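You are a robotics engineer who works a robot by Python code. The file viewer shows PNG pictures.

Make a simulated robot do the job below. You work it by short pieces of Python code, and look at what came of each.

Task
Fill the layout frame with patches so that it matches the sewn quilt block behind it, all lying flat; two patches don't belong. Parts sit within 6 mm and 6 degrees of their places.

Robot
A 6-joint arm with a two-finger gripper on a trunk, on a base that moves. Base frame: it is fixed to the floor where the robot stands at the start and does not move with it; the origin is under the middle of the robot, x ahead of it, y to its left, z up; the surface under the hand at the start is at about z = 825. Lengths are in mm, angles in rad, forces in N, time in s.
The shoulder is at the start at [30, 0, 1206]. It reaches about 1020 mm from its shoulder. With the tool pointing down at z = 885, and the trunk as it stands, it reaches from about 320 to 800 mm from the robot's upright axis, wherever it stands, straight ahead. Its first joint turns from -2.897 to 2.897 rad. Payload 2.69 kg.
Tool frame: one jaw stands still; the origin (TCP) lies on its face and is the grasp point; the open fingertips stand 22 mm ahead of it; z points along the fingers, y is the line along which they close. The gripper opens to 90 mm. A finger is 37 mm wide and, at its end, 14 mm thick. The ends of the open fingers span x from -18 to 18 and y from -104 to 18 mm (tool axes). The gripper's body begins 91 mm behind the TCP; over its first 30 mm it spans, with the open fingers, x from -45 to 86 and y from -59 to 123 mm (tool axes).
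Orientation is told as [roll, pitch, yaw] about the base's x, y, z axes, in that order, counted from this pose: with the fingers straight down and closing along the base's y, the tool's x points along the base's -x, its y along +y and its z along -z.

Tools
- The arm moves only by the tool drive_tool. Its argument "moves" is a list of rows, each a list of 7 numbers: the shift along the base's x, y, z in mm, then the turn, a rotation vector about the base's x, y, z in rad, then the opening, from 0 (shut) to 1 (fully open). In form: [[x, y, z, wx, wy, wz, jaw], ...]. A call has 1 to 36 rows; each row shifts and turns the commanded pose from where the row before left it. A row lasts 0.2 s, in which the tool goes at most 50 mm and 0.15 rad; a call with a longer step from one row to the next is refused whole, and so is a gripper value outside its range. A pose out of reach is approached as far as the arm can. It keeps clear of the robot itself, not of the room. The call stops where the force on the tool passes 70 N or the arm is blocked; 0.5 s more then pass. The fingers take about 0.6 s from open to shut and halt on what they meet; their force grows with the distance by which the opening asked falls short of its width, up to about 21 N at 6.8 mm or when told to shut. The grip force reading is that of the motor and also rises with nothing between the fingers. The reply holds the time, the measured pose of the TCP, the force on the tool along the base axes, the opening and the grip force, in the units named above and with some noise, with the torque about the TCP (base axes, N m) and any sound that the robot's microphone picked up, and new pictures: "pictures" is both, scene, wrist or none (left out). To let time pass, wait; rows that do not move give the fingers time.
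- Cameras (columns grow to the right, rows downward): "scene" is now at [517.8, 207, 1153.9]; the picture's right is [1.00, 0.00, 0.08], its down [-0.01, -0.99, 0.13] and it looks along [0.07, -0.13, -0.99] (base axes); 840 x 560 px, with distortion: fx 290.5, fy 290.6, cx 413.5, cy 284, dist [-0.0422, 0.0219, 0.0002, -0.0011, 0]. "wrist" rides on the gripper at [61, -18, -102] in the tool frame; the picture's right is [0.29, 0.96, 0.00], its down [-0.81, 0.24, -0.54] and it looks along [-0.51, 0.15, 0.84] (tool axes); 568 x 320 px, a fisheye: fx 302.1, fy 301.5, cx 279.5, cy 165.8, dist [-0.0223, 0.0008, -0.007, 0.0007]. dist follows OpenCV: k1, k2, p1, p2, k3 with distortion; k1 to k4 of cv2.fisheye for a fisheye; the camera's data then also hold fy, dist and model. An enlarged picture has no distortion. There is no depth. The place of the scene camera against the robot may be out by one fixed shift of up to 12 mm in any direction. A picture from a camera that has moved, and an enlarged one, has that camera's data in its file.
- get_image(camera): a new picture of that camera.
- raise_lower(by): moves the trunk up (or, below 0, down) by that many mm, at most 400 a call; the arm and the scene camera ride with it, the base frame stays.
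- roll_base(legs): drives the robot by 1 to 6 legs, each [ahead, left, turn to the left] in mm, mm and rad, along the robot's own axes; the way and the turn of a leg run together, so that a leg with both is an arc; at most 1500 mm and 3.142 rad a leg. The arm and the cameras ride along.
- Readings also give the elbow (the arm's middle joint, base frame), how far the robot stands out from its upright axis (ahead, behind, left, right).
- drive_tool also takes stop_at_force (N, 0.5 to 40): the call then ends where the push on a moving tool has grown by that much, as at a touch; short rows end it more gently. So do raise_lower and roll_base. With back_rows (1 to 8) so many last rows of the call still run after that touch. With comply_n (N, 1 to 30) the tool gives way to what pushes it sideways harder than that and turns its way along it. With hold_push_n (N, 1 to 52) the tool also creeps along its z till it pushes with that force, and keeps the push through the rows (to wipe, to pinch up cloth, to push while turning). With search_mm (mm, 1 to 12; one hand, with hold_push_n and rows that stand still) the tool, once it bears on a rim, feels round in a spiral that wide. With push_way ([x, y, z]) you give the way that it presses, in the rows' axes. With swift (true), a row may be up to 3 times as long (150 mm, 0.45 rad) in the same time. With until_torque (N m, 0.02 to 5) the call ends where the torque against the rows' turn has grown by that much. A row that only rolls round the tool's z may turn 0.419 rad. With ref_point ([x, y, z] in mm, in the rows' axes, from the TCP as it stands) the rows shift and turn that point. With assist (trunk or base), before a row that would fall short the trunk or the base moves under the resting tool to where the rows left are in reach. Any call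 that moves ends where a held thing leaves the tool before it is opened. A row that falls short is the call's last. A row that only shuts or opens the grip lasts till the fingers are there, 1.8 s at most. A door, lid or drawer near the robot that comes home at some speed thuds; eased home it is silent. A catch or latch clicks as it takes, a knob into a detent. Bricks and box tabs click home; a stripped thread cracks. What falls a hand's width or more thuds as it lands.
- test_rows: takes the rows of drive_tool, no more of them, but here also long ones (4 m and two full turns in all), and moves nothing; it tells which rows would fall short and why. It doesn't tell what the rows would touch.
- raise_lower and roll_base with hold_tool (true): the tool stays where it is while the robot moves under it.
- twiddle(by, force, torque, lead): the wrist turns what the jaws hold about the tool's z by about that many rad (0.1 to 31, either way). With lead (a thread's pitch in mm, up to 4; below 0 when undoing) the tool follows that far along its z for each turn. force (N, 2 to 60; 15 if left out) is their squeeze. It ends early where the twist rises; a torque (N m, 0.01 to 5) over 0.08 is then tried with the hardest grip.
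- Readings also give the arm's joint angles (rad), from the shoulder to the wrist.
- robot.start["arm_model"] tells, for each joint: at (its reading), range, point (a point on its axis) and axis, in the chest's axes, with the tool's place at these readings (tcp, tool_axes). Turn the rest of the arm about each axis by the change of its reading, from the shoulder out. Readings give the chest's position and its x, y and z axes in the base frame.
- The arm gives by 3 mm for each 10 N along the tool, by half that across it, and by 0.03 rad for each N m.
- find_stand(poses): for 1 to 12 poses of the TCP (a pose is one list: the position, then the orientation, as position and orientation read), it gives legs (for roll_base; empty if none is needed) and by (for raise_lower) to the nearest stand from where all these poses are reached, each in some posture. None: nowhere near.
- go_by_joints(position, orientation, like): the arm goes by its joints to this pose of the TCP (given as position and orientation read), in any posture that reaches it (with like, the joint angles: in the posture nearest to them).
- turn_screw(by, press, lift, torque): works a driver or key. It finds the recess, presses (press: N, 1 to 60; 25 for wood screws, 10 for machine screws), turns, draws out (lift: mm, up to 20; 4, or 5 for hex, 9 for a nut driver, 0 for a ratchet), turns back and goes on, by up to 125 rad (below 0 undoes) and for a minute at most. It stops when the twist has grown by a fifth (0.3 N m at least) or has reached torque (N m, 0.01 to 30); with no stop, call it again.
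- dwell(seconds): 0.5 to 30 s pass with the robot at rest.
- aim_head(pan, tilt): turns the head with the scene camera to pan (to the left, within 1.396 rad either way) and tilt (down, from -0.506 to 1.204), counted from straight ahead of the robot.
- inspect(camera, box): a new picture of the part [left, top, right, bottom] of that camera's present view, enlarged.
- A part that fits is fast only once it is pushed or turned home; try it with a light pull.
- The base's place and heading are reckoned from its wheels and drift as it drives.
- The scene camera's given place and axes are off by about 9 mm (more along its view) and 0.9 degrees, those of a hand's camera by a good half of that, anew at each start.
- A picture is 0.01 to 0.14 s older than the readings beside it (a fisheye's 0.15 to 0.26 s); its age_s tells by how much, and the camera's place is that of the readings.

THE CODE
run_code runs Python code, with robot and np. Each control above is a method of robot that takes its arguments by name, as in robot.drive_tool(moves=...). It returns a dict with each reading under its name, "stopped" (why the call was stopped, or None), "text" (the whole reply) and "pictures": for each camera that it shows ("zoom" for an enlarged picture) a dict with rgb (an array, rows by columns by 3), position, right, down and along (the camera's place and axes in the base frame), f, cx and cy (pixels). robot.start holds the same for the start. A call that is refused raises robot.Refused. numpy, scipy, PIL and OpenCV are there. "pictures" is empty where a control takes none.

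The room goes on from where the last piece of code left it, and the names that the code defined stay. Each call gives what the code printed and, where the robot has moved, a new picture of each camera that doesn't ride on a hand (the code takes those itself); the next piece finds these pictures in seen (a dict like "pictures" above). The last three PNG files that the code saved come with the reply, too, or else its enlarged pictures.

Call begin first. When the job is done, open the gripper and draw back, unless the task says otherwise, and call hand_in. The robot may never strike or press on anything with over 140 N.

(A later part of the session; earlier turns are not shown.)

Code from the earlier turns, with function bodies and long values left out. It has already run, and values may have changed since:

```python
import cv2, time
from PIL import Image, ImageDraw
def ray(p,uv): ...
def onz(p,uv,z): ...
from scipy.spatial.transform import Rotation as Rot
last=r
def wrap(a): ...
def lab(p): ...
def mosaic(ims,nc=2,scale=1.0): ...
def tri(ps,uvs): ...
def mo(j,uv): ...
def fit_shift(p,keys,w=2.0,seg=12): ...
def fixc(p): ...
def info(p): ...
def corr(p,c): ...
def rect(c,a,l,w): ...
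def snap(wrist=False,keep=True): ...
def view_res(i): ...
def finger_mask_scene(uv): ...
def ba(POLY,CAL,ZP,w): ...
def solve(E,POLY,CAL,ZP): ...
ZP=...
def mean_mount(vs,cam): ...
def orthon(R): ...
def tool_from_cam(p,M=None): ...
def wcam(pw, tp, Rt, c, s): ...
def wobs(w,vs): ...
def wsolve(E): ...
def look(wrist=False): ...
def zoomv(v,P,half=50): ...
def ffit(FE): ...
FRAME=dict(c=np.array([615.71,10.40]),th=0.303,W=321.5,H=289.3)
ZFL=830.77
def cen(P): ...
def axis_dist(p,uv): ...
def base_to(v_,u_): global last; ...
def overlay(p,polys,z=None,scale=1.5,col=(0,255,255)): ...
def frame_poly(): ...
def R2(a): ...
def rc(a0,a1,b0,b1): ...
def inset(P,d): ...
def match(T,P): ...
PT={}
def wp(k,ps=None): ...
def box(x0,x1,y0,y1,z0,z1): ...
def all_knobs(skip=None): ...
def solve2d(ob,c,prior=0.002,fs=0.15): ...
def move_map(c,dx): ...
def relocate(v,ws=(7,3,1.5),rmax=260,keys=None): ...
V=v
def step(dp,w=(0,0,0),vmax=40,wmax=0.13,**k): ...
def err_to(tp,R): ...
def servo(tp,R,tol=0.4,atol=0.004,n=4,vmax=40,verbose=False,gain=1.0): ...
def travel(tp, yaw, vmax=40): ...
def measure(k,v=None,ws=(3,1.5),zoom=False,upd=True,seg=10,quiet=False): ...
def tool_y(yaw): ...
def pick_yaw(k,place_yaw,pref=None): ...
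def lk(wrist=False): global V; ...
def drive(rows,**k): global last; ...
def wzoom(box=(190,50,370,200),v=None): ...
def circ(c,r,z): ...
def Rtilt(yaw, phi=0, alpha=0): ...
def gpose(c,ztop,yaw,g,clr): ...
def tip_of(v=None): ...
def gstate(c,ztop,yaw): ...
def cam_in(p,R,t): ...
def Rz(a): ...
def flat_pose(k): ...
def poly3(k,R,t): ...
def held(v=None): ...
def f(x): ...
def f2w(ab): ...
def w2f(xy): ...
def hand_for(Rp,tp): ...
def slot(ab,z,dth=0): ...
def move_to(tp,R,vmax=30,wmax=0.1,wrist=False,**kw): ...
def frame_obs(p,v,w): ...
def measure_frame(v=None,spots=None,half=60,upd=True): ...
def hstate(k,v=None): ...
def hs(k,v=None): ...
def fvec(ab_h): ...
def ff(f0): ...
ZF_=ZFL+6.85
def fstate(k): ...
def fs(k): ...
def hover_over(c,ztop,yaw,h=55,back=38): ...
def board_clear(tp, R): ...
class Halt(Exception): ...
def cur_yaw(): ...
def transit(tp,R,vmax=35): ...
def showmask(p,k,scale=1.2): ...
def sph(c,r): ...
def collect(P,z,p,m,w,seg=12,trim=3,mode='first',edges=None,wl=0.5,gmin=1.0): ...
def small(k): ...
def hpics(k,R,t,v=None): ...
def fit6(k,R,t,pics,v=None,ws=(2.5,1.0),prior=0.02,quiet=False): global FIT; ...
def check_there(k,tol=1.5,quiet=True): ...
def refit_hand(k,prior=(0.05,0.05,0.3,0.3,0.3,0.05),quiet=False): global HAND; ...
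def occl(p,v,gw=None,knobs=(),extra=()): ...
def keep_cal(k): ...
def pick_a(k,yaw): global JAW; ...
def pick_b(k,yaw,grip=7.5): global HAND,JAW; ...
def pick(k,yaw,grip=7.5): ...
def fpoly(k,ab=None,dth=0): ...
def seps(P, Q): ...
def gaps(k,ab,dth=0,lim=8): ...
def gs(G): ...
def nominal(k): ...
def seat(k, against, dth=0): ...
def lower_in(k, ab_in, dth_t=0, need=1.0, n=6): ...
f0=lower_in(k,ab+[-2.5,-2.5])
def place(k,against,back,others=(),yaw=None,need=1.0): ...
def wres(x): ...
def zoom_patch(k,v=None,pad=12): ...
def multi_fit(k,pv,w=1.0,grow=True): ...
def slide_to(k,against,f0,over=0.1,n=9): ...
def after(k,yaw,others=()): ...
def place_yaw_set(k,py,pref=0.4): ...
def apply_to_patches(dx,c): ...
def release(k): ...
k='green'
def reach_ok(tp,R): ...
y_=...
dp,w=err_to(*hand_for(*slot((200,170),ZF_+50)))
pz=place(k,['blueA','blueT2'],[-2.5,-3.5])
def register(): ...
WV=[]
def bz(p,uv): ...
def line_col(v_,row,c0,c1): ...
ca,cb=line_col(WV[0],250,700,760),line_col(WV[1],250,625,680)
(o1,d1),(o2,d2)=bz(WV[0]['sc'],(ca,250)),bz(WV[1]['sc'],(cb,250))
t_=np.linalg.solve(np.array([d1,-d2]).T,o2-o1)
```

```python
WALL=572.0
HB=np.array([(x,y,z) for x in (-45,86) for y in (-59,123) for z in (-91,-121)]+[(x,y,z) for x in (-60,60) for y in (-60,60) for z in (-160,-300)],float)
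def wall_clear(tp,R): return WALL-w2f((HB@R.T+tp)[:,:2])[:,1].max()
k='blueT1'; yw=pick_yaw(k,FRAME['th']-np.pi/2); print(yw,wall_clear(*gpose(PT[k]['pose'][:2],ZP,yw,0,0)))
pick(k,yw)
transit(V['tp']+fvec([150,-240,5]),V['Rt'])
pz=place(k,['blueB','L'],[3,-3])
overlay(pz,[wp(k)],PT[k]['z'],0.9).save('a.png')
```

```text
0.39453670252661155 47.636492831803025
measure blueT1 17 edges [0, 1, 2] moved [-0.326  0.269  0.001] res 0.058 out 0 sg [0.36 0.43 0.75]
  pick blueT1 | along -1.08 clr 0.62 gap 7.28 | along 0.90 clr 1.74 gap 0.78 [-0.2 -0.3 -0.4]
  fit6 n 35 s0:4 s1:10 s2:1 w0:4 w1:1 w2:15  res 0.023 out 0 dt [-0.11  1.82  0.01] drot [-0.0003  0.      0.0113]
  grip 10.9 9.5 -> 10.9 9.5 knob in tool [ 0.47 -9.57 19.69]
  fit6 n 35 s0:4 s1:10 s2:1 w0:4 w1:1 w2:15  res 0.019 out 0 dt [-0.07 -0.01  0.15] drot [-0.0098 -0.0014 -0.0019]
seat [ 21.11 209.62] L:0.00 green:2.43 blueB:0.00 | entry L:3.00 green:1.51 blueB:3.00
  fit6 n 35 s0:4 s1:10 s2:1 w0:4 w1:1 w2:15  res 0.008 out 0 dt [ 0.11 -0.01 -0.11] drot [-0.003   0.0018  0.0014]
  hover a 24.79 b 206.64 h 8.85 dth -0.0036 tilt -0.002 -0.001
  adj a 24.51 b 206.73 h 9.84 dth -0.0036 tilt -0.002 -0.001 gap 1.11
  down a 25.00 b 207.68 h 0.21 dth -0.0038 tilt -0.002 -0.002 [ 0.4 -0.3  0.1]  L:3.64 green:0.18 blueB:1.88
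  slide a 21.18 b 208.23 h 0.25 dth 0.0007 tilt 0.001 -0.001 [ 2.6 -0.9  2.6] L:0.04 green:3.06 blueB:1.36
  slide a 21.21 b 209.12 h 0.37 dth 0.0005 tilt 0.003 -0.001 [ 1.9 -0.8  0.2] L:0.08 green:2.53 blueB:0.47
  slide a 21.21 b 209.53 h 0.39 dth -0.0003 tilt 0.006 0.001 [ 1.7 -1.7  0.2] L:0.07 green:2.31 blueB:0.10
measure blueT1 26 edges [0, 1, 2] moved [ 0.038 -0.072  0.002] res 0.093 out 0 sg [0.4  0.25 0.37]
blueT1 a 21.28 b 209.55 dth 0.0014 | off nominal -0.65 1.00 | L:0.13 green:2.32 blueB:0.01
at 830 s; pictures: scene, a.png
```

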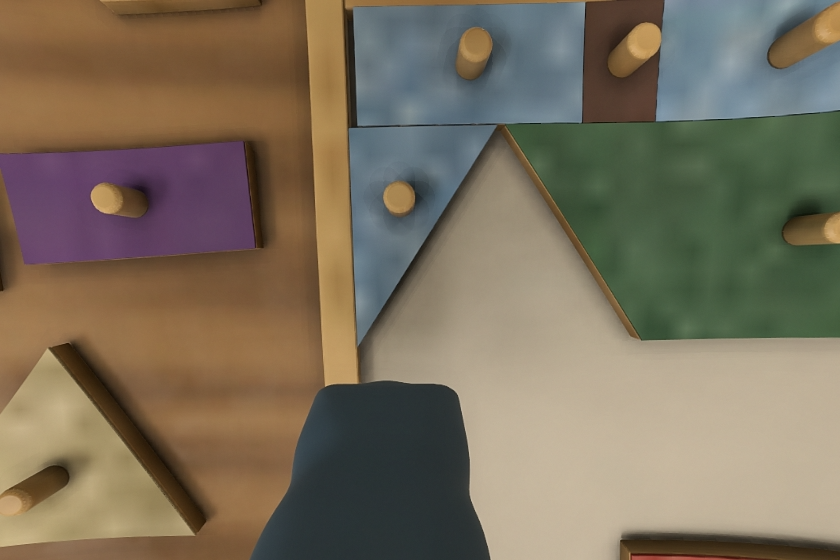

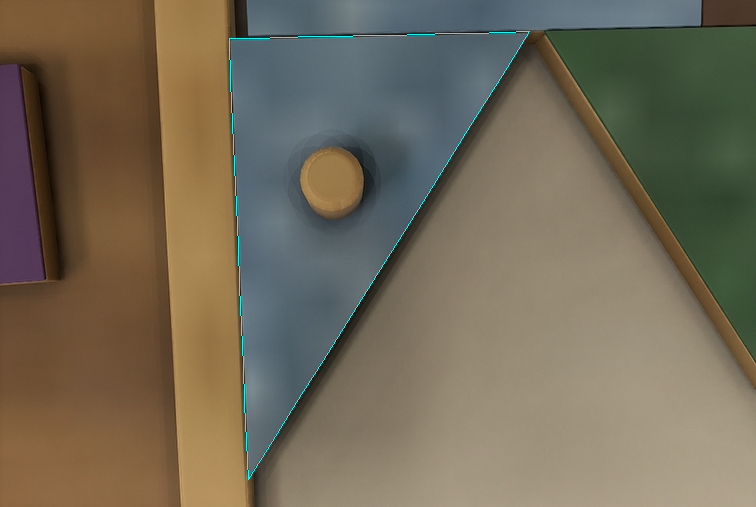

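```python
def best_entry(k,ab,cap=2.8,rng=8):
    best=None
    for da in np.arange(-rng,rng+.01,0.25):
        for db in np.arange(-rng,rng+.01,0.25):
            pass
    from scipy.optimize import minimize
    def cost(d):
        g=np.array([x[0] for x in gaps(k,ab+d,0,12).values()])
        return np.log(np.exp(-np.minimum(g,cap+0.5)*4).sum())/4+0.004*d@d
    for d0 in ((0,0),(2,2),(-2,2),(2,-2),(-2,-2)):
        so=minimize(cost,np.array(d0,float),method='Nelder-Mead',options=dict(xatol=0.03,fatol=1e-3,initial_simplex=np.array(d0)+np.array([[0,0],[1,0],[0,1.]])))
        if best is None or so.fun<best.fun: best=so
    return best.x
k='creamT'; ab=seat(k,['blueB','green']); d=best_entry(k,ab); print(ab,gs(gaps(k,ab)),d,gs(gaps(k,ab+d)))
yw=pick_yaw(k,FRAME['th']); print(yw)
pick(k,yw)
pz=place(k,['blueB','green'],d)
overlay(pz,[wp(k)],PT[k]['z'],0.9).save('a.png')
```

```text
[ 66.09096864 177.83296249] L:2.55 green:-0.00 blueB:-0.00 blueT1:1.97 [ 0.75493513 -7.06905593] L:3.30 green:3.30 blueB:7.07 blueT1:6.52
0.2463800439339381
measure creamT 22 edges [0, 1, 2] moved [ 0.04  -0.396  0.001] res 0.038 out 0 sg [0.4  0.32 0.4 ]
  pick creamT | along -0.15 clr -0.13 gap 5.60 | along 0.51 clr -0.39 gap 0.69 [-0.3  0.   0.6]
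  fit6 n 67 s0:10 s1:4 s2:18 w0:20 w1:6 w2:9  res 0.043 out 0 dt [ 0.4  -0.31  0.13] drot [ 0.0004 -0.0002  0.0021]
  grip 10.8 10.1 -> 10.8 9.4 knob in tool [ 0.74 -9.65 19.85]
  fit6 n 67 s0:10 s1:4 s2:18 w0:20 w1:6 w2:9  res 0.032 out 0 dt [-0.07  0.08  0.25] drot [-0.0082  0.0007 -0.0007]
seat [ 66.09 177.83] L:2.55 green:-0.00 blueB:-0.00 blueT1:1.97 | entry L:3.30 green:3.30 blueB:7.07 blueT1:6.52
  fit6 n 67 s0:10 s1:4 s2:18 w0:20 w1:6 w2:9  res 0.036 out 0 dt [0.06 0.02 0.  ] drot [-0.0026 -0.0009 -0.0005]
  hover a 66.58 b 170.72 h 10.50 dth -0.0046 tilt -0.001 -0.002
  down a 67.82 b 171.38 h 0.40 dth -0.0047 tilt -0.001 -0.002 [ 0.2 -0.1  0.4]  L:4.12 green:1.90 blueB:6.45 blueT1:6.71
  slide a 66.15 b 175.54 h 0.39 dth -0.0047 tilt -0.001 -0.001 [ 0.4 -0.4  0.4] L:2.45 green:0.98 blueB:2.29 blueT1:3.00
  slide a 66.05 b 176.21 h 1.10 dth -0.0046 tilt -0.001 -0.002 [0.4 0.1 0.1] L:2.36 green:0.69 blueB:1.62 blueT1:2.56
  slide a 65.97 b 176.97 h 0.80 dth -0.0046 tilt -0.001 -0.002 [ 0.5 -0.4  0.4] L:2.28 green:0.34 blueB:0.86 blueT1:2.07
  slide a 65.86 b 178.03 h 0.39 dth -0.0046 tilt -0.001 -0.001 [ 0.6 -0.2  0.2] L:2.17 green:-0.16 blueB:-0.20 blueT1:1.39
measure creamT 34 edges [0, 1, 2] moved [-0.004 -0.192  0.005] res 0.081 out 0 sg [0.23 0.26 0.26]
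creamT a 66.05 b 177.97 dth 0.0000 | off nominal 1.45 1.42 | L:2.50 green:-0.04 blueB:-0.14 blueT1:1.86
at 870 s; pictures: scene, a.png
```

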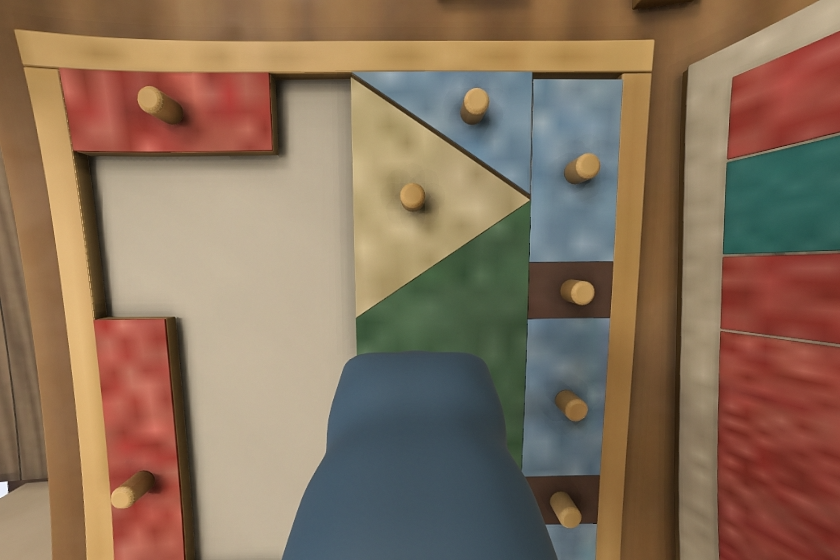

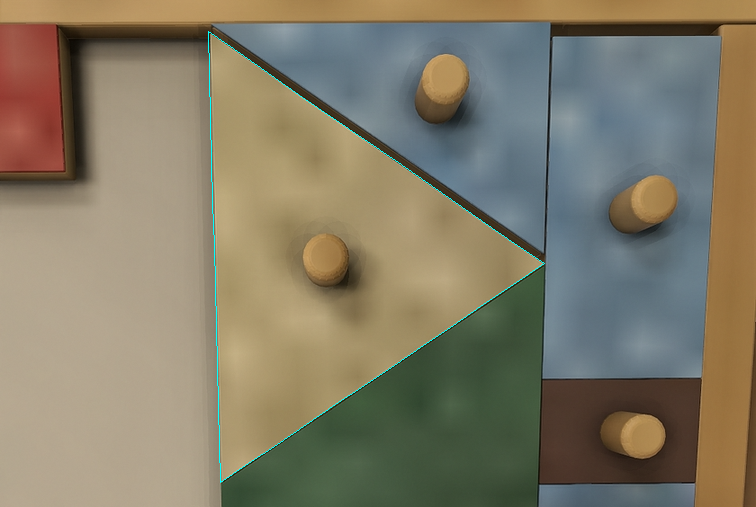

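```python
k='creamS'; yw=pick_yaw(k,FRAME['th']); tpR=gpose(PT[k]['pose'][:2],ZP,yw,0,0); print(yw,wall_clear(*tpR),board_clear(*tpR),board_clear(*hover_over(PT[k]['pose'][:2],ZP,yw,60,25)))
JAW=20/90
transit(*gpose(f2w((-170,230)),ZP,yw,65,0))
pick(k,yw)
transit(V['tp']+fvec([20,-240,5]),V['Rt'])
ab=seat(k,['creamT','L']); ab_in=ab+[46,-3.5]; print(ab,gs(gaps(k,ab)),'|',gs(gaps(k,ab_in)))
def approach(k,ab_in,h_end=10):
    transit(*hand_for(*slot(ab_in,ZF_+50)))
    move_to(*hand_for(*slot(ab_in,ZF_+24)),vmax=10)
    dp,w=err_to(*hand_for(*slot(ab_in,ZF_+h_end))); step(dp*[0.7,0.7,1],w*0.7,vmax=5,stop_at_force=3); lk(); refit_hand(k); print('  hover',hs(k))
approach(k,ab_in)
f0=lower_in(k,ab_in)
def creep_to(k,goal,f0,stepmax=6,tol=0.6,n=14,hh=0.8):
    for i in range(n):
        ab,h,dth,tl=hstate(k); e=np.asarray(goal)-ab
        if np.abs(e).max()<tol: return
        d=np.clip(e*0.8,-stepmax,stepmax)
        step(fvec(np.r_[d,np.clip((hh-h)*0.6,-1,1)]),vmax=2.5,stop_at_force=4); s_=last['stopped']; lk()
        ab,h,dth,tl=hstate(k); print('  creep',hs(k),ff(f0),gs(gaps(k,ab,dth,4)),'STOP' if s_ else '')
        if np.linalg.norm(ff(f0))>5: raise Halt('force')
creep_to(k,ab+[42,-0.7],f0,tol=0.5,n=5)
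creep_to(k,ab+[3,-0.7],f0,tol=1.0,stepmax=8)
slide_to(k,['creamT','L'],f0)
y_=cur_yaw(); release(k); pz=after(k,y_,['redD2'])
overlay(pz,[wp(k)],PT[k]['z'],0.9).save('a.png')
```

```text
0.18121925514189074 80.40613277233547 11.573496317845848 4.041219279660848
Traceback (most recent call last):
  File "code74", line 5, in <module>
    pick(k,yw)
    ~~~~^^^^^^
  File "code53", line 62, in pick
    def pick(k,yaw,grip=7.5): pick_a(k,yaw); pick_b(k,yaw,grip)
                              ~~~~~~^^^^^^^
  File "code53", line 32, in pick_a
    if board_clear(*gpose(d['pose'][:2],z,yaw,0,0))<20: raise Halt('board too near')
                                                        ^^^^^^^^^^^^^^^^^^^^^^^^^^^^
Halt: board too near
at 874 s; pictures: scene
```

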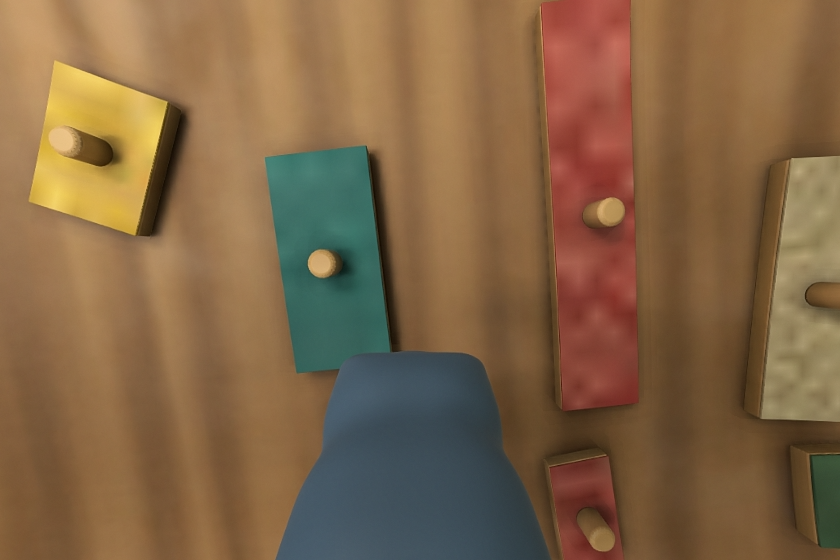

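```python
k='creamS'; yw=pick_yaw(k,FRAME['th']-np.pi/2,pref=-1.3); tpR=gpose(PT[k]['pose'][:2],ZP,yw,0,0); print(yw,wall_clear(*tpR),board_clear(*tpR),board_clear(*hover_over(PT[k]['pose'][:2],ZP,yw,60,25)))
assert wall_clear(*tpR)>25
transit(*gpose(f2w((-170,260)),ZP,yw,65,0))
pick(k,yw)
transit(V['tp']+fvec([20,-240,5]),V['Rt'])
ab=seat(k,['creamT','L']); ab_in=ab+[46,-3.5]; print(ab,gs(gaps(k,ab)),'|',gs(gaps(k,ab_in)))
def approach(k,ab_in,h_end=10):
    transit(*hand_for(*slot(ab_in,ZF_+50)))
    move_to(*hand_for(*slot(ab_in,ZF_+24)),vmax=10)
    dp,w=err_to(*hand_for(*slot(ab_in,ZF_+h_end))); step(dp*[0.7,0.7,1],w*0.7,vmax=5,stop_at_force=3); lk(); refit_hand(k); print('  hover',hs(k))
approach(k,ab_in)
f0=lower_in(k,ab_in)
def creep_to(k,goal,f0,stepmax=6,tol=0.6,n=14,hh=0.8):
    for i in range(n):
        ab,h,dth,tl=hstate(k); e=np.asarray(goal)-ab
        if np.abs(e).max()<tol: return
        d=np.clip(e*0.8,-stepmax,stepmax)
        step(fvec(np.r_[d,np.clip((hh-h)*0.6,-1,1)]),vmax=2.5,stop_at_force=4); s_=last['stopped']; lk()
        ab,h,dth,tl=hstate(k); print('  creep',hs(k),ff(f0),gs(gaps(k,ab,dth,4)),'STOP' if s_ else '')
        if np.linalg.norm(ff(f0))>5: raise Halt('force')
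creep_to(k,ab+[42,-0.7],f0,tol=0.5,n=5)
creep_to(k,ab+[3,-0.7],f0,tol=1.0,stepmax=8)
slide_to(k,['creamT','L'],f0)
y_=cur_yaw(); release(k); pz=after(k,y_,['redD2'])
overlay(pz,[wp(k)],PT[k]['z'],0.9).save('a.png')
```

```text
-1.3895770716530058 40.01136973727853 83.88740578630974 85.22886500748501
measure creamS 30 edges [0, 1, 2, 3] moved [-0.228  0.021  0.001] res 0.074 out 0 sg [0.21 0.4  0.29]
  pick creamS | along 0.51 clr 0.21 gap 7.16 | along 0.04 clr 0.21 gap 0.74 [0.1 0.3 1.6]
  fit6 n 52 s0:6 s1:6 s2:14 s3:6 w0:6 w1:3 w2:8 w3:3  res 0.101 out 18 dt [-0.06 -0.48  0.21] drot [0.0018 0.0003 0.0044]
  grip 11.2 9.8 -> 11.0 10.1 knob in tool [  0.28 -10.01  19.49]
  fit6 n 54 s0:8 s1:6 s2:14 s3:6 w0:6 w1:3 w2:8 w3:3  res 0.060 out 4 dt [0.05 0.   0.48] drot [-0.007   0.0199 -0.0005]
[ 63.78       126.40900514] L:-0.00 redD2:2.12 creamT:-0.00 green:1.86 blueT1:0.17 | redD2:6.11 creamT:3.50 green:3.16
  fit6 n 54 s0:8 s1:6 s2:14 s3:6 w0:6 w1:3 w2:8 w3:3  res 0.090 out 5 dt [ 0.12 -0.24 -0.13] drot [-0.008   0.0037 -0.0005]
  hover a 108.29 b 122.07 h 9.80 dth 0.0016 tilt -0.004 0.004
  down a 110.74 b 123.77 h 0.47 dth 0.0017 tilt -0.004 0.004 [-1.   0.1  0.4] touch redD2:7.11 creamT:2.61 green:2.25
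  creep a 106.45 b 126.09 h 0.49 dth 0.0013 tilt -0.004 0.004 [ 0.1 -0.3  0.3] redD2:2.81 creamT:0.29 green:-0.06 
  creep a 105.76 b 125.45 h 1.20 dth 0.0015 tilt -0.004 0.004 [-0.2 -0.1 -0.3] redD2:2.12 creamT:0.92 green:0.57 
  creep a 97.35 b 125.60 h 0.51 dth 0.0017 tilt -0.004 0.004 [-0.2 -0.4  0.2] redD2:1.21 creamT:0.75 green:0.39 
  creep a 89.33 b 125.34 h 0.90 dth 0.0015 tilt -0.004 0.004 [-0.4  0.1 -0.5] redD2:0.96 creamT:1.02 green:0.66 
  creep a 81.53 b 125.10 h 1.40 dth 0.0016 tilt -0.004 0.004 [-0.3 -0.2 -0.4] redD2:0.72 creamT:1.24 green:0.89 
  creep a 74.05 b 125.92 h 1.40 dth 0.0015 tilt -0.004 0.004 [-0.2 -0.2 -0.1] redD2:1.54 creamT:0.41 green:0.05 
  creep a 71.10 b 126.48 h 0.62 dth 0.0017 tilt -0.004 0.004 [-1.1 -2.5  2. ] redD2:2.08 creamT:-0.17 green:-0.52 STOP
  creep a 68.90 b 126.16 h 0.59 dth 0.0016 tilt -0.004 0.004 [ 0.1 -0.1  0. ] redD2:1.77 creamT:0.16 green:-0.19 
  creep a 67.73 b 125.45 h 0.59 dth 0.0015 tilt -0.004 0.004 [-0.3 -0.1  0.7] L:3.92 redD2:1.07 creamT:0.87 green:0.52 blueT1:3.68 STOP
  slide a 64.34 b 125.62 h 0.81 dth 0.0016 tilt -0.004 0.004 [-0.  -0.1 -0.3] L:0.53 redD2:1.23 creamT:0.69 green:1.80 blueT1:1.06
  slide a 64.26 b 126.38 h 0.61 dth 0.0015 tilt -0.004 0.004 [-0.1 -0.2 -0.5] L:0.45 redD2:1.99 creamT:-0.06 green:1.44 blueT1:0.29
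  slide a 64.27 b 126.38 h 0.61 dth 0.0016 tilt -0.004 0.004 [-0.5 -0.5 -0.2] L:0.45 redD2:1.99 creamT:-0.07 green:1.44 blueT1:0.30
  slide a 64.07 b 126.41 h 0.35 dth -0.0078 tilt 0.002 -0.012 [2.  0.3 0.2] L:0.13 redD2:2.32 creamT:-0.48 green:1.77 blueT1:-0.08
measure creamS 30 edges [0, 1, 2, 3] moved [ 0.135 -0.034 -0.001] res 0.155 out 1 sg [0.23 0.4  0.31]
   redD2 a 20.08 b 52.68 dth 0.0002 | off nominal -0.52 0.13 (moved 0.05)
creamS a 64.14 b 126.53 dth -0.0084 | off nominal -0.46 1.98 | L:0.19 redD2:2.46 creamT:-0.64 green:1.65 blueT1:-0.09
at 937 s; pictures: scene, a.png
```

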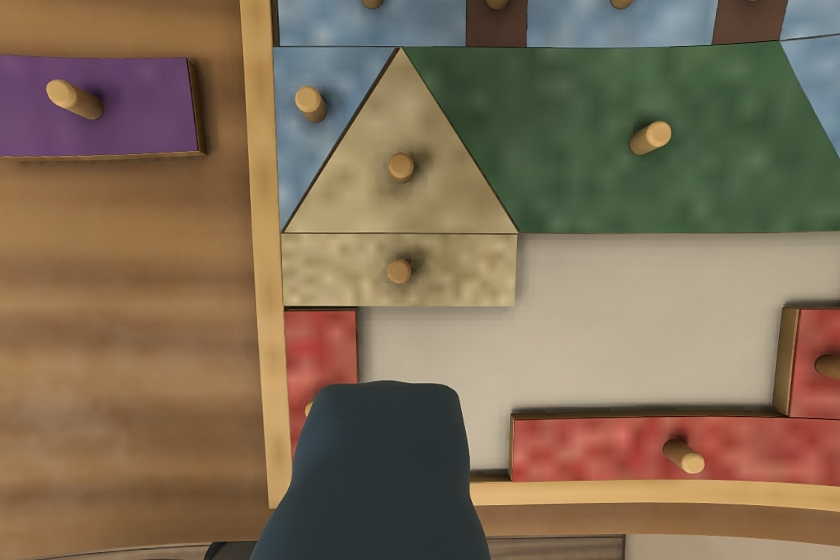

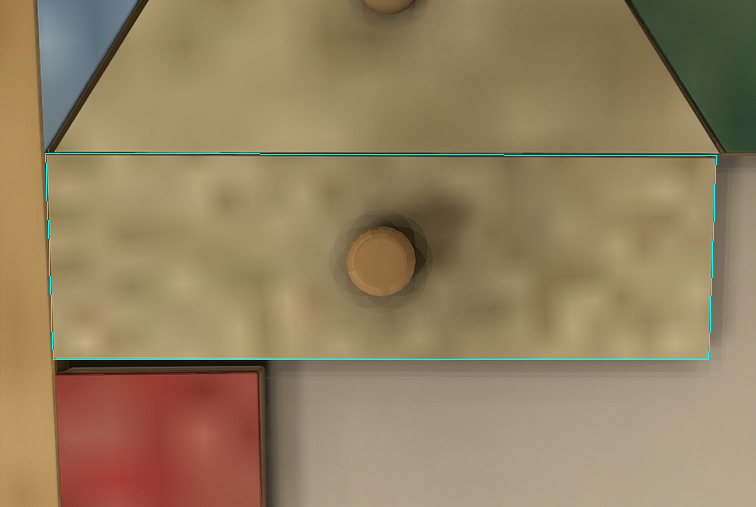

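```python
def survey(keys,spot,yaw,h=75,show=True):
    transit(*gpose(f2w(spot)-tool_y(yaw)*48,ZF_,yaw,h,0),vmax=25)
    for j in keys:
        p0=PT[j]['pose'].copy(); measure(j,zoom=True,ws=(1.2,0.6),quiet=True)
        if show: print(fs(j),'(moved %.2f)'%np.linalg.norm(PT[j]['pose'][:2]-p0[:2]))
survey(['creamS','creamT'],(110,140),FRAME['th']-np.pi/2,90)
survey(['green','redL2'],(215,110),FRAME['th']-np.pi/2,130)
survey(['redS3'],(300,90),FRAME['th']-np.pi/2,75); measure_frame(upd=False)
k='redL1'; ab=seat(k,['green','creamS']); print(ab,gs(gaps(k,ab)))
yw=pick_yaw(k,FRAME['th']); tpR=gpose(PT[k]['pose'][:2],ZP,yw,0,0); print(yw,wall_clear(*tpR),board_clear(*tpR),board_clear(*hover_over(PT[k]['pose'][:2],ZP,yw,60,10)))
```

```text
creamS a 64.32 b 126.33 dth -0.0093 | off nominal -0.28 1.78 (moved 0.28)
creamT a 65.78 b 178.07 dth -0.0069 | off nominal 1.18 1.52 (moved 0.28)
green a 193.77 b 193.96 dth 0.0006 | off nominal 1.17 1.41 (moved 0.26)
redL2 a 225.23 b 19.72 dth 0.0012 | off nominal 0.63 -0.83 (moved 0.53)
redS3 a 305.28 b 71.83 dth -0.0002 | off nominal 0.68 -0.72 (moved 0.13)
frame 4 pics {0: 12, 1: 10, 2: 0, 3: 0} moved [ 3.143e-01 -1.461e-01  1.000e-04] res 0.002 per edge [-0.0, -0.0, nan, nan] [0.32 0.37 0.31]
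[224.06100247 126.36821812] R:1.36 creamS:-0.00 redS3:2.98 creamT:-0.30 green:-0.00 blueT2:1.00
0.2694226091491565 185.61786575698807 94.53506462612643 102.42206978549642
at 944 s; pictures: scene, 1695_zoom.png, 1696_zoom.png, 1697_zoom.png
```

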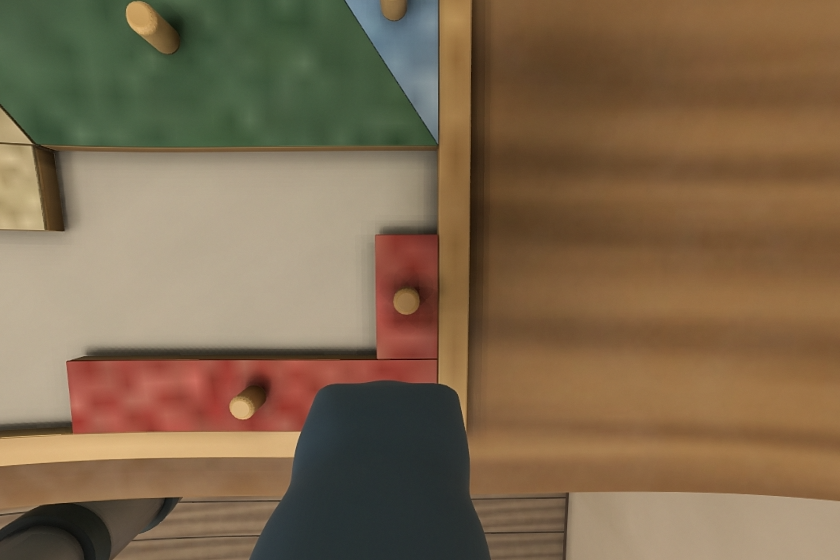

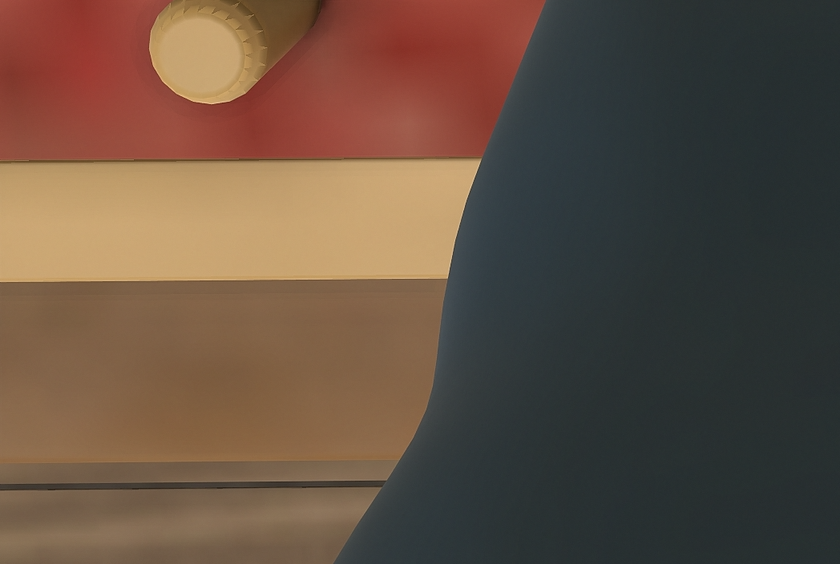

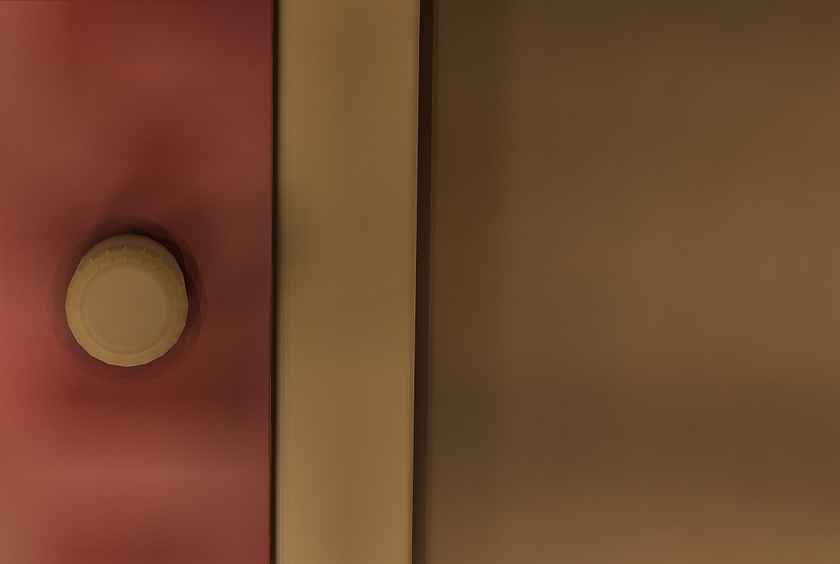

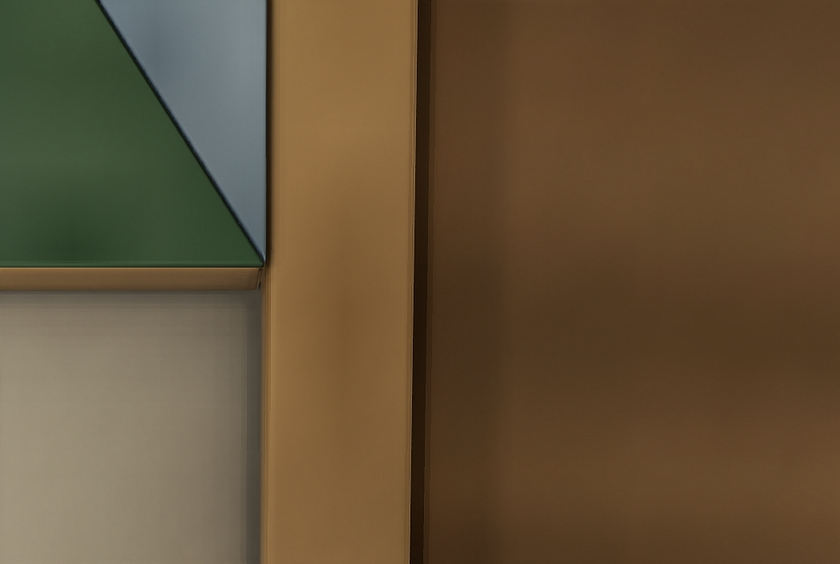

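```python
transit(*gpose(f2w((-200,240)),ZP,yw,70,0))
pick(k,yw)
transit(V['tp']+fvec([20,-150,5]),V['Rt'])
def tslot(ab,h,th_b=0,th_a=0):
    return Rz(FRAME['th']-np.pi/2)@Rot.from_rotvec([th_a,-th_b,0]).as_matrix(),np.r_[f2w(ab),ZF_+h]
def corners(k):
    Rp,t=held(); P=np.c_[PT[k]['T'],np.full(len(PT[k]['T']),-6.85)]@Rp.T+t
    return np.c_[w2f(P[:,:2]),P[:,2]-ZFL]
ab=seat(k,['green','creamS']); ab_in=ab+[4,-2.5]
transit(*hand_for(*tslot(ab_in,50,0.05)),vmax=22)
move_to(*hand_for(*tslot(ab_in,28,0.05)),vmax=8)
dp,w=err_to(*hand_for(*tslot(ab_in,15,0.05))); step(dp*[0.7,0.7,1],w*0.7,vmax=4,stop_at_force=3); lk(); refit_hand(k); print(hs(k)); print(corners(k).round(2)); f0=V['force'].copy()
Image.fromarray(V['wc']['rgb']).resize((1136,640)).save('w.png')
```

```text
measure redL1 23 edges [0, 2, 3] moved [-0.232 -0.2    0.001] res 0.086 out 0 sg [0.43 0.57 0.4 ]
  pick redL1 | along 0.14 clr 1.08 gap 7.50 | along -1.14 clr 1.02 gap 0.70 [-0.4 -0.2  0.2]
  fit6 n 64 s0:12 s2:12 s3:6 w0:24 w2:4 w3:6  res 0.043 out 0 dt [-0.13  1.2  -0.06] drot [-0.0016 -0.     -0.0023]
  grip 10.8 9.9 -> 10.8 9.1 knob in tool [-1.09 -9.2  19.72]
  fit6 n 64 s0:12 s2:12 s3:6 w0:24 w2:4 w3:6  res 0.035 out 0 dt [ 0.11 -0.04 -0.3 ] drot [0.0002 0.0067 0.001 ]
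  fit6 n 64 s0:12 s2:12 s3:6 w0:24 w2:4 w3:6  res 0.017 out 0 dt [ 0.01  0.06 -0.02] drot [-0.0025 -0.003  -0.0004]
a 227.58 b 124.57 h 14.58 dth -0.0034 tilt -0.054 -0.010
[[132.3  105.24   9.26]
 [323.49 104.58  19.53]
 [323.6  144.04  19.92]
 [132.42 144.69   9.66]]
at 978 s; pictures: scene, w.png
```

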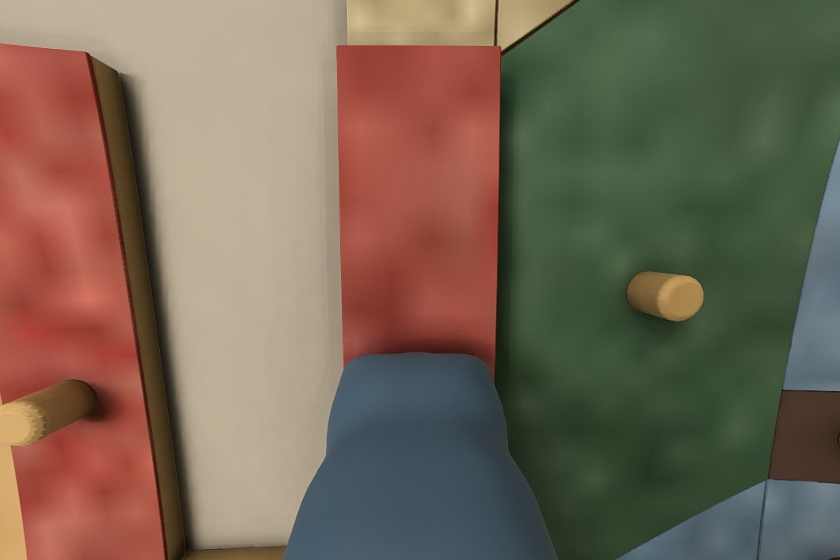

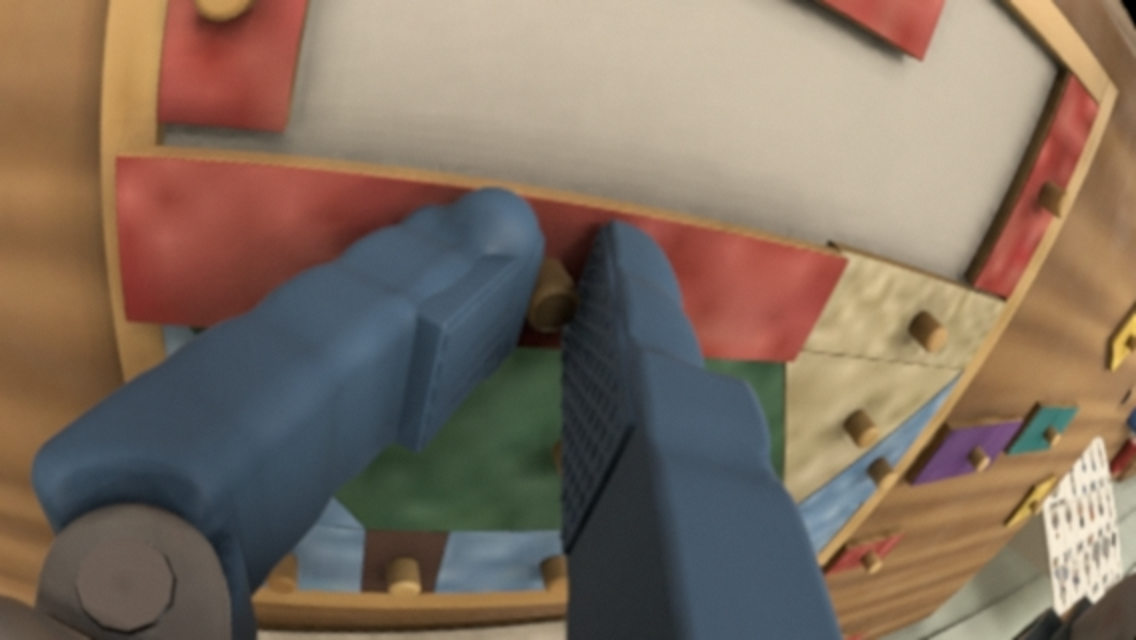

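```python
def rep(k,f0,tag=''):
    ab,h,dth,tl=hstate(k); C=corners(k); print(tag,hs(k),ff(f0),'a %.2f..%.2f z %s'%(C[:,0].min(),C[:,0].max(),C[:,2].round(1)),gs(gaps(k,ab,dth,4)))
    return ab,h,dth
ab_,h,dth,tl=hstate(k)
step(fvec([0,-0.8,6.8-h]),vmax=2,stop_at_force=2.5); s_=last['stopped']; lk(); ab_,h,dth=rep(k,f0,'down '+('touch' if s_ else ''))
assert corners(k)[:,2].min()<4
for i in range(7):
    F=ff(f0)
    if F[0]>1.5 or ab_[0]<223.1: break
    d=np.r_[-np.clip((ab_[0]-223.4)*0.75,0.4,2.5),np.clip((125.3-ab_[1])*0.6,-1,1),np.clip((6.8-h)*0.5,-1,1)]
    step(fvec(d),vmax=1.2); lk(); ab_,h,dth=rep(k,f0,'slide')
refit_hand(k); ab_,h,dth=rep(k,f0,'refit')
Image.fromarray(wzoom((30,40,230,200))['rgb']).save('w.png')
```

```text
down  a 227.47 b 123.05 h 5.80 dth -0.0027 tilt -0.052 -0.000 [0.3 0.1 0.2] a 132.18..323.48 z [ 0.8 10.8 10.8  0.8] R:-2.10 creamS:3.48 redS3:-0.58 creamT:2.75 green:3.06 blueT2:3.64
slide a 225.33 b 124.64 h 6.99 dth -0.0028 tilt -0.052 -0.000 [ 0.2  0.1 -0.3] a 130.03..321.34 z [ 2. 12. 12.  2.] R:0.04 creamS:1.33 redS3:1.00 creamT:1.16 green:1.46 blueT2:2.06
slide a 223.62 b 124.53 h 7.39 dth -0.0028 tilt -0.052 -0.000 [-0.1  0.6 -0.2] a 128.33..319.63 z [ 2.4 12.4 12.4  2.4] R:1.74 creamS:-0.38 redS3:0.88 creamT:1.27 green:1.57 blueT2:2.49
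slide a 223.16 b 124.17 h 7.03 dth -0.0033 tilt -0.053 -0.001 [1.7 0.3 0.4] a 127.86..319.18 z [ 1.9 12.1 12.1  2. ] R:2.20 creamS:-0.83 redS3:0.46 creamT:1.59 green:1.89 blueT2:3.10
  fit6 n 64 s0:12 s2:12 s3:6 w0:24 w2:4 w3:6  res 0.016 out 0 dt [-0.    0.   -0.03] drot [ 0.0013 -0.0005 -0.0032]
refit a 223.16 b 124.17 h 7.01 dth -0.0066 tilt -0.052 -0.001 [1.7 0.3 0.4] a 127.78..319.24 z [ 2.  12.  12.   2.1] R:2.14 creamS:-0.77 redS3:0.15 creamT:1.28 green:1.59 blueT2:3.22
at 984 s; pictures: scene, w.png
```

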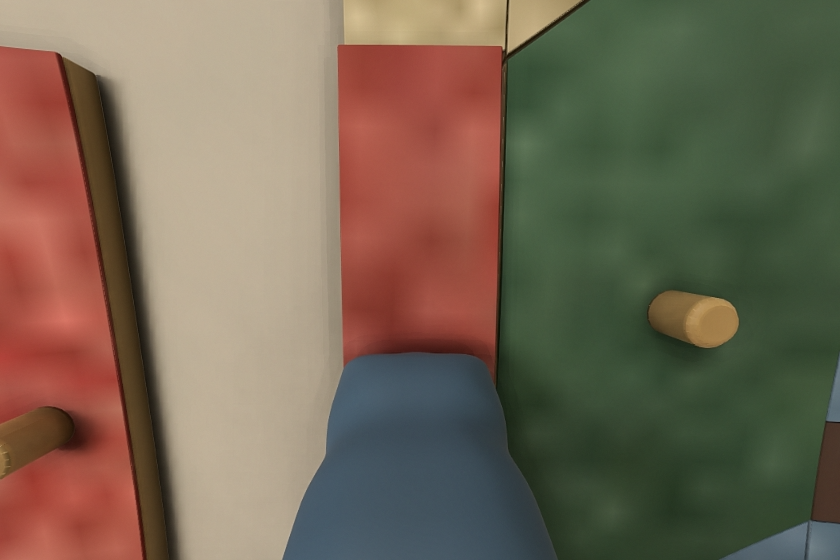

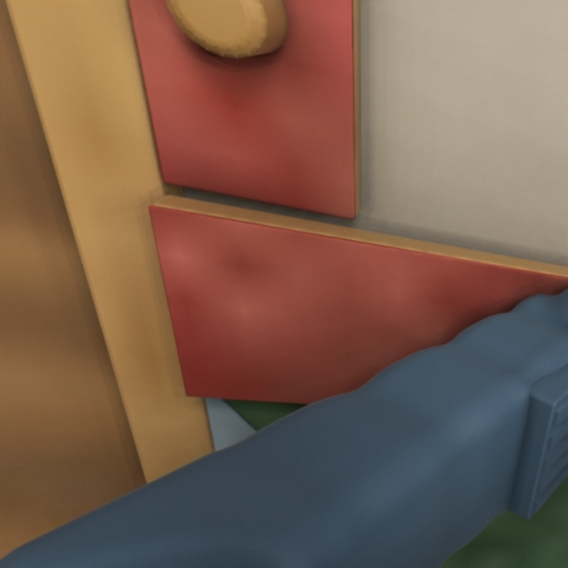

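```python
def nudge(k,ab,h,th_b=0,gain=0.8,force=3,vmax=1.5):
    Rp,t=held(); Rg,tg=tslot(ab,h,th_b)
    w=Rot.from_matrix(Rg@Rp.T).as_rotvec()*gain; d=(tg-t)*gain
    # turn about the patch's own centre
    d=d+Rot.from_rotvec(w).apply(V['tp']-t)-(V['tp']-t)
    step(d,w,vmax=vmax,wmax=0.01,stop_at_force=force); s_=last['stopped']; lk(); return s_
for i in range(3):
    nudge(k,(223.6,125.6),6.8,0.052); ab_,h,dth=rep(k,f0,'square')
    if abs(ab_[1]-125.5)<0.6 and abs(dth)<0.004: break
for th_,hh in ((0.03,4.4),(0.012,2.4),(0.0,0.9)):
    G=gaps(k,ab_,dth); assert G['R'][0]>0.3 and G['redS3'][0]>0.3 or corners(k)[:,2].max()<6
    s_=nudge(k,(223.8,125.6),hh,th_,gain=1.0); refit_hand(k,quiet=True); ab_,h,dth=rep(k,f0,'level '+('touch' if s_ else ''))
Image.fromarray(wzoom((30,40,230,200))['rgb']).save('w.png')
```

```text
square a 223.32 b 125.87 h 6.54 dth 0.0021 tilt -0.051 -0.001 [ 0.4 -0.3 -0. ] a 128.02..319.32 z [ 1.7 11.4 11.4  1.7] R:2.06 creamS:-0.78 redS3:2.61 creamT:0.40 green:0.41 blueT2:1.82
level  a 223.46 b 126.15 h 4.57 dth 0.0022 tilt -0.030 0.002 [-0.1  0.3 -0.1] a 127.94..319.40 z [1.7 7.5 7.4 1.6] R:1.92 creamS:-0.64 redS3:2.90 creamT:0.13 green:0.12 blueT2:1.54
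level  a 223.98 b 125.62 h 3.37 dth 0.0026 tilt -0.021 0.010 [-0.3 -0.1 -0.4] a 128.37..319.88 z [1.6 5.6 5.2 1.1] R:1.39 creamS:-0.13 redS3:2.40 creamT:0.69 green:0.61 blueT2:1.39
level  a 225.40 b 125.85 h 0.16 dth 0.0035 tilt 0.006 0.014 [-0.5  0.4 -0.2] a 129.56..321.16 z [ 1.  -0.1 -0.7  0.4] R:-0.05 creamS:1.27 redS3:2.68 creamT:0.56 green:0.29 blueT2:0.25
at 991 s; pictures: scene, w.png
```

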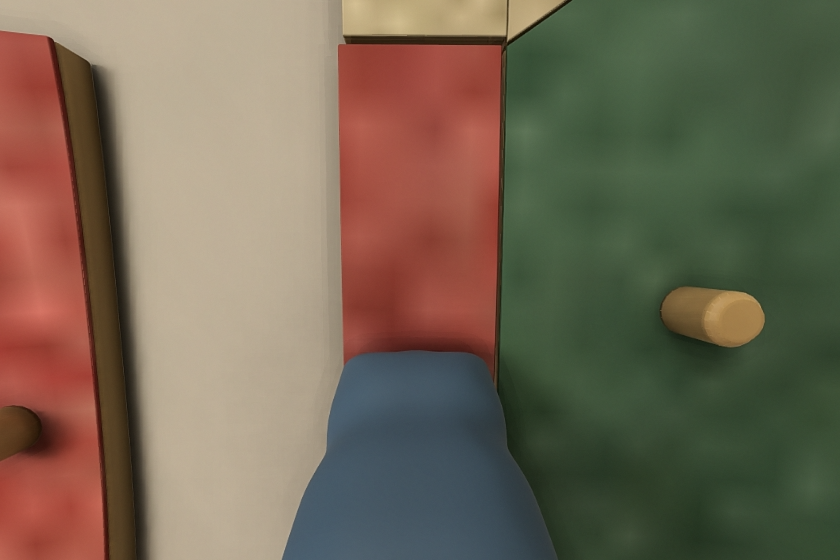

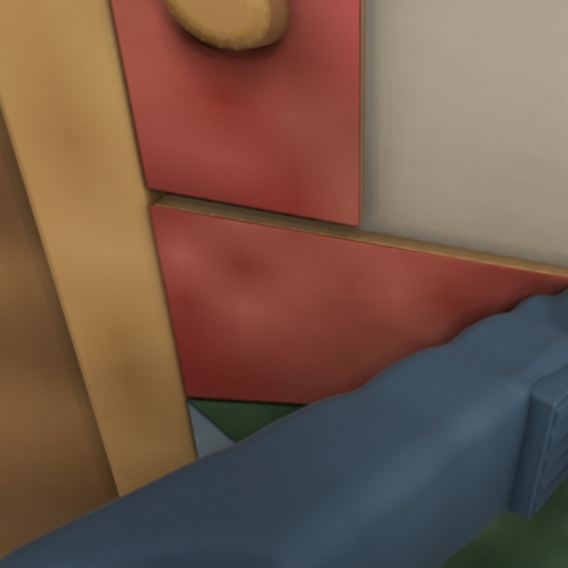

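```python
slide_to(k,['green','R'],f0,n=4)
y_=cur_yaw(); release(k)
survey(['redL1'],(225,110),FRAME['th']-np.pi/2,130); print(gs(gaps(k,*fstate(k))))
survey(['creamS','redD2'],(64,85),FRAME['th']-np.pi/2,100)
def tslot(ab,h,th=0,u=(-1,0)):
    # tilted so that the end towards u is low
    return Rz(FRAME['th']-np.pi/2)@Rot.from_rotvec(np.array([-u[1],u[0],0.])*th).as_matrix(),np.r_[f2w(ab),ZF_+h]
def nudge(k,ab,h,th=0,u=(-1,0),gain=0.8,force=3,vmax=1.5,lat=None):
    Rp,t=held(); Rg,tg=tslot(ab,h,th,u)
    w=Rot.from_matrix(Rg@Rp.T).as_rotvec()*gain; d=(tg-t)*np.array([lat or gain,lat or gain,gain])
    if np.linalg.norm(w)<0.004: w=w*0
    d=d+Rot.from_rotvec(w).apply(V['tp']-t)-(V['tp']-t)
    step(d,w,vmax=vmax,wmax=0.015,stop_at_force=force); s_=last['stopped']; lk(); return s_
def lowgaps(k,zlim=7.4):
    # gaps of that part of the held patch which lies below the neighbours' tops
    C=corners(k); P=[]
    for a,b in zip(C,np.roll(C,-1,0)):
        if a[2]<=zlim: P.append(a[:2])
        if (a[2]-zlim)*(b[2]-zlim)<0: P.append((a+(b-a)*(zlim-a[2])/(b[2]-a[2]))[:2])
    if len(P)<3: return {}
    P=np.array(P); out={'L':P[:,0].min(),'R':FRAME['W']-P[:,0].max(),'B':P[:,1].min(),'T':FRAME['H']-P[:,1].max()}
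    for j,d in PT.items():
        if j!=k and d['where']=='frame': out[j]=seps(P,fpoly(j))[0]-0.1
    return out
def tilt_in(k,against,entry,u,mid,rise=9.0):
    global f0
    u=np.array(u,float); L=np.ptp(PT[k]['T']@u); th=rise/L; hc=rise/2
    ab=seat(k,against); ab_in=ab+entry; ab_mid=ab+mid; print('seat',ab.round(2),gs(gaps(k,ab)),'| mid',gs(gaps(k,ab_mid)))
    transit(*hand_for(*tslot(ab_in,52,th,u)),vmax=28)
    move_to(*hand_for(*tslot(ab_in,hc+22,th,u)),vmax=8)
    nudge(k,ab_in,hc+9.5,th,u,gain=1,lat=0.7,vmax=4); refit_hand(k); f0=V['force'].copy()
    for i in range(5):
        zl=corners(k)[:,2].min(); g=min(lowgaps(k,zl+6.2).values()); rep(k,f0,' hover g=%.2f'%g)
        if g>1.2: break
        nudge(k,ab_in,hc+9.0,th,u,gain=0.7)
    else: raise Halt('cannot line up')
    for i in range(2):
        s_=nudge(k,ab_in,hc+1.5,th,u,gain=1,lat=0.4,force=2.2,vmax=2); ab_,h,dth=rep(k,f0,' down'+(' touch' if s_ else ''))
        if corners(k)[:,2].min()<3.5: break
        if s_ and ff(f0)[2]>0.7: raise Halt('landed high')
    else: raise Halt('not down')
    for i in range(6):
        e=ab_mid-ab_; G=gaps(k,ab_,dth)
        if np.abs(e).max()<0.55 or (min(x[0] for j,x in G.items() if j not in against)>1.3 and np.abs(e).max()<1.0): break
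        nudge(k,ab_mid,hc+1.5,th,u,gain=0.75); ab_,h,dth=rep(k,f0,' slide')
        if np.linalg.norm(ff(f0))>6: raise Halt('force')
    G=gaps(k,ab_,dth)
    if min(x[0] for j,x in G.items() if j not in against and x[1]@u>0.5)<0.6: raise Halt('no room for the high end')
    for fr in (0.35,0.0):
        s_=nudge(k,ab_mid,hc*fr+1.2,th*fr,u,gain=1,lat=0.5); refit_hand(k,quiet=True); ab_,h,dth=rep(k,f0,' level'+(' touch' if s_ else ''))
        if corners(k)[:,2].max()>6.0 and s_: raise Halt('high end caught')
    if corners(k)[:,2].max()>4.5: raise Halt('not level')
k='teal'; yw=pick_yaw(k,FRAME['th']+np.pi/2,pref=0.3); print(yw)
transit(*gpose(f2w((-100,150)),ZP,0.0,70,0))
pick(k,yw)
tilt_in(k,['redD2','creamS'],[4,-3],(0,1),[0.8,-0.7])
```

```text
slide a 225.40 b 125.84 h 0.16 dth 0.0033 tilt 0.006 0.014 [-0.4  0.3 -0.4] R:-0.04 creamS:1.27 redS3:2.67 creamT:0.54 green:0.32 blueT2:0.28
  slide a 225.37 b 126.48 h 0.65 dth 0.0034 tilt 0.006 0.014 [-0.8  0.  -0.4] R:-0.02 creamS:1.25 redS3:3.31 creamT:0.42 green:-0.33 blueT2:-0.28
redL1 a 225.39 b 126.31 dth -0.0001 | off nominal 0.79 1.76 (moved 0.17)
R:0.03 creamS:1.33 redS3:2.91 creamT:0.51 green:0.05 blueT2:0.15
creamS a 63.97 b 126.75 dth -0.0022 | off nominal -0.63 2.20 (moved 0.54)
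redD2 a 20.10 b 52.78 dth -0.0001 | off nominal -0.50 0.23 (moved 0.05)
0.2822014296985591
measure teal 18 edges [0, 1, 3] moved [-0.162  0.391  0.   ] res 0.037 out 0 sg [0.34 0.49 0.65]
  pick teal | along -0.79 clr -0.56 gap 6.16 | along -0.41 clr -0.02 gap 0.65 [-0.3  0.6  0.8]
  fit6 n 45 s0:8 s1:5 s3:6 w0:5 w1:17 w2:3 w3:1  res 0.038 out 0 dt [-0.24  0.38 -0.02] drot [-0.0005  0.0003  0.0153]
  grip 10.8 9.3 -> 10.8 9.5 knob in tool [-0.43 -9.33 19.53]
  fit6 n 45 s0:8 s1:5 s3:6 w0:5 w1:17 w2:3 w3:1  res 0.033 out 0 dt [ 0.04  0.02 -0.15] drot [-0.0015  0.004   0.0004]
seat [63.67 55.13] B:3.35 redD2:0.00 creamS:-0.00 | mid B:2.65 redD2:0.80 creamS:0.70
Traceback (most recent call last):
  File "code80", line 57, in <module>
    tilt_in(k,['redD2','creamS'],[4,-3],(0,1),[0.8,-0.7])
    ~~~~~~~^^^^^^^^^^^^^^^^^^^^^^^^^^^^^^^^^^^^^^^^^^^^^^
  File "code80", line 30, in tilt_in
    transit(*hand_for(*tslot(ab_in,52,th,u)),vmax=28)
    ~~~~~~~^^^^^^^^^^^^^^^^^^^^^^^^^^^^^^^^^^^^^^^^^^
  File "code50", line 27, in transit
    if np.linalg.norm(V['tp']-tp)>10: raise Halt('fell short '+str(V['tp']-tp))
                                      ^^^^^^^^^^^^^^^^^^^^^^^^^^^^^^^^^^^^^^^^^
Halt: fell short [ 25.11671466 151.63065117  -3.84916661]
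at 1030 s; pictures: scene, 1827_zoom.png, 1835_zoom.png, 1840_zoom.png
```

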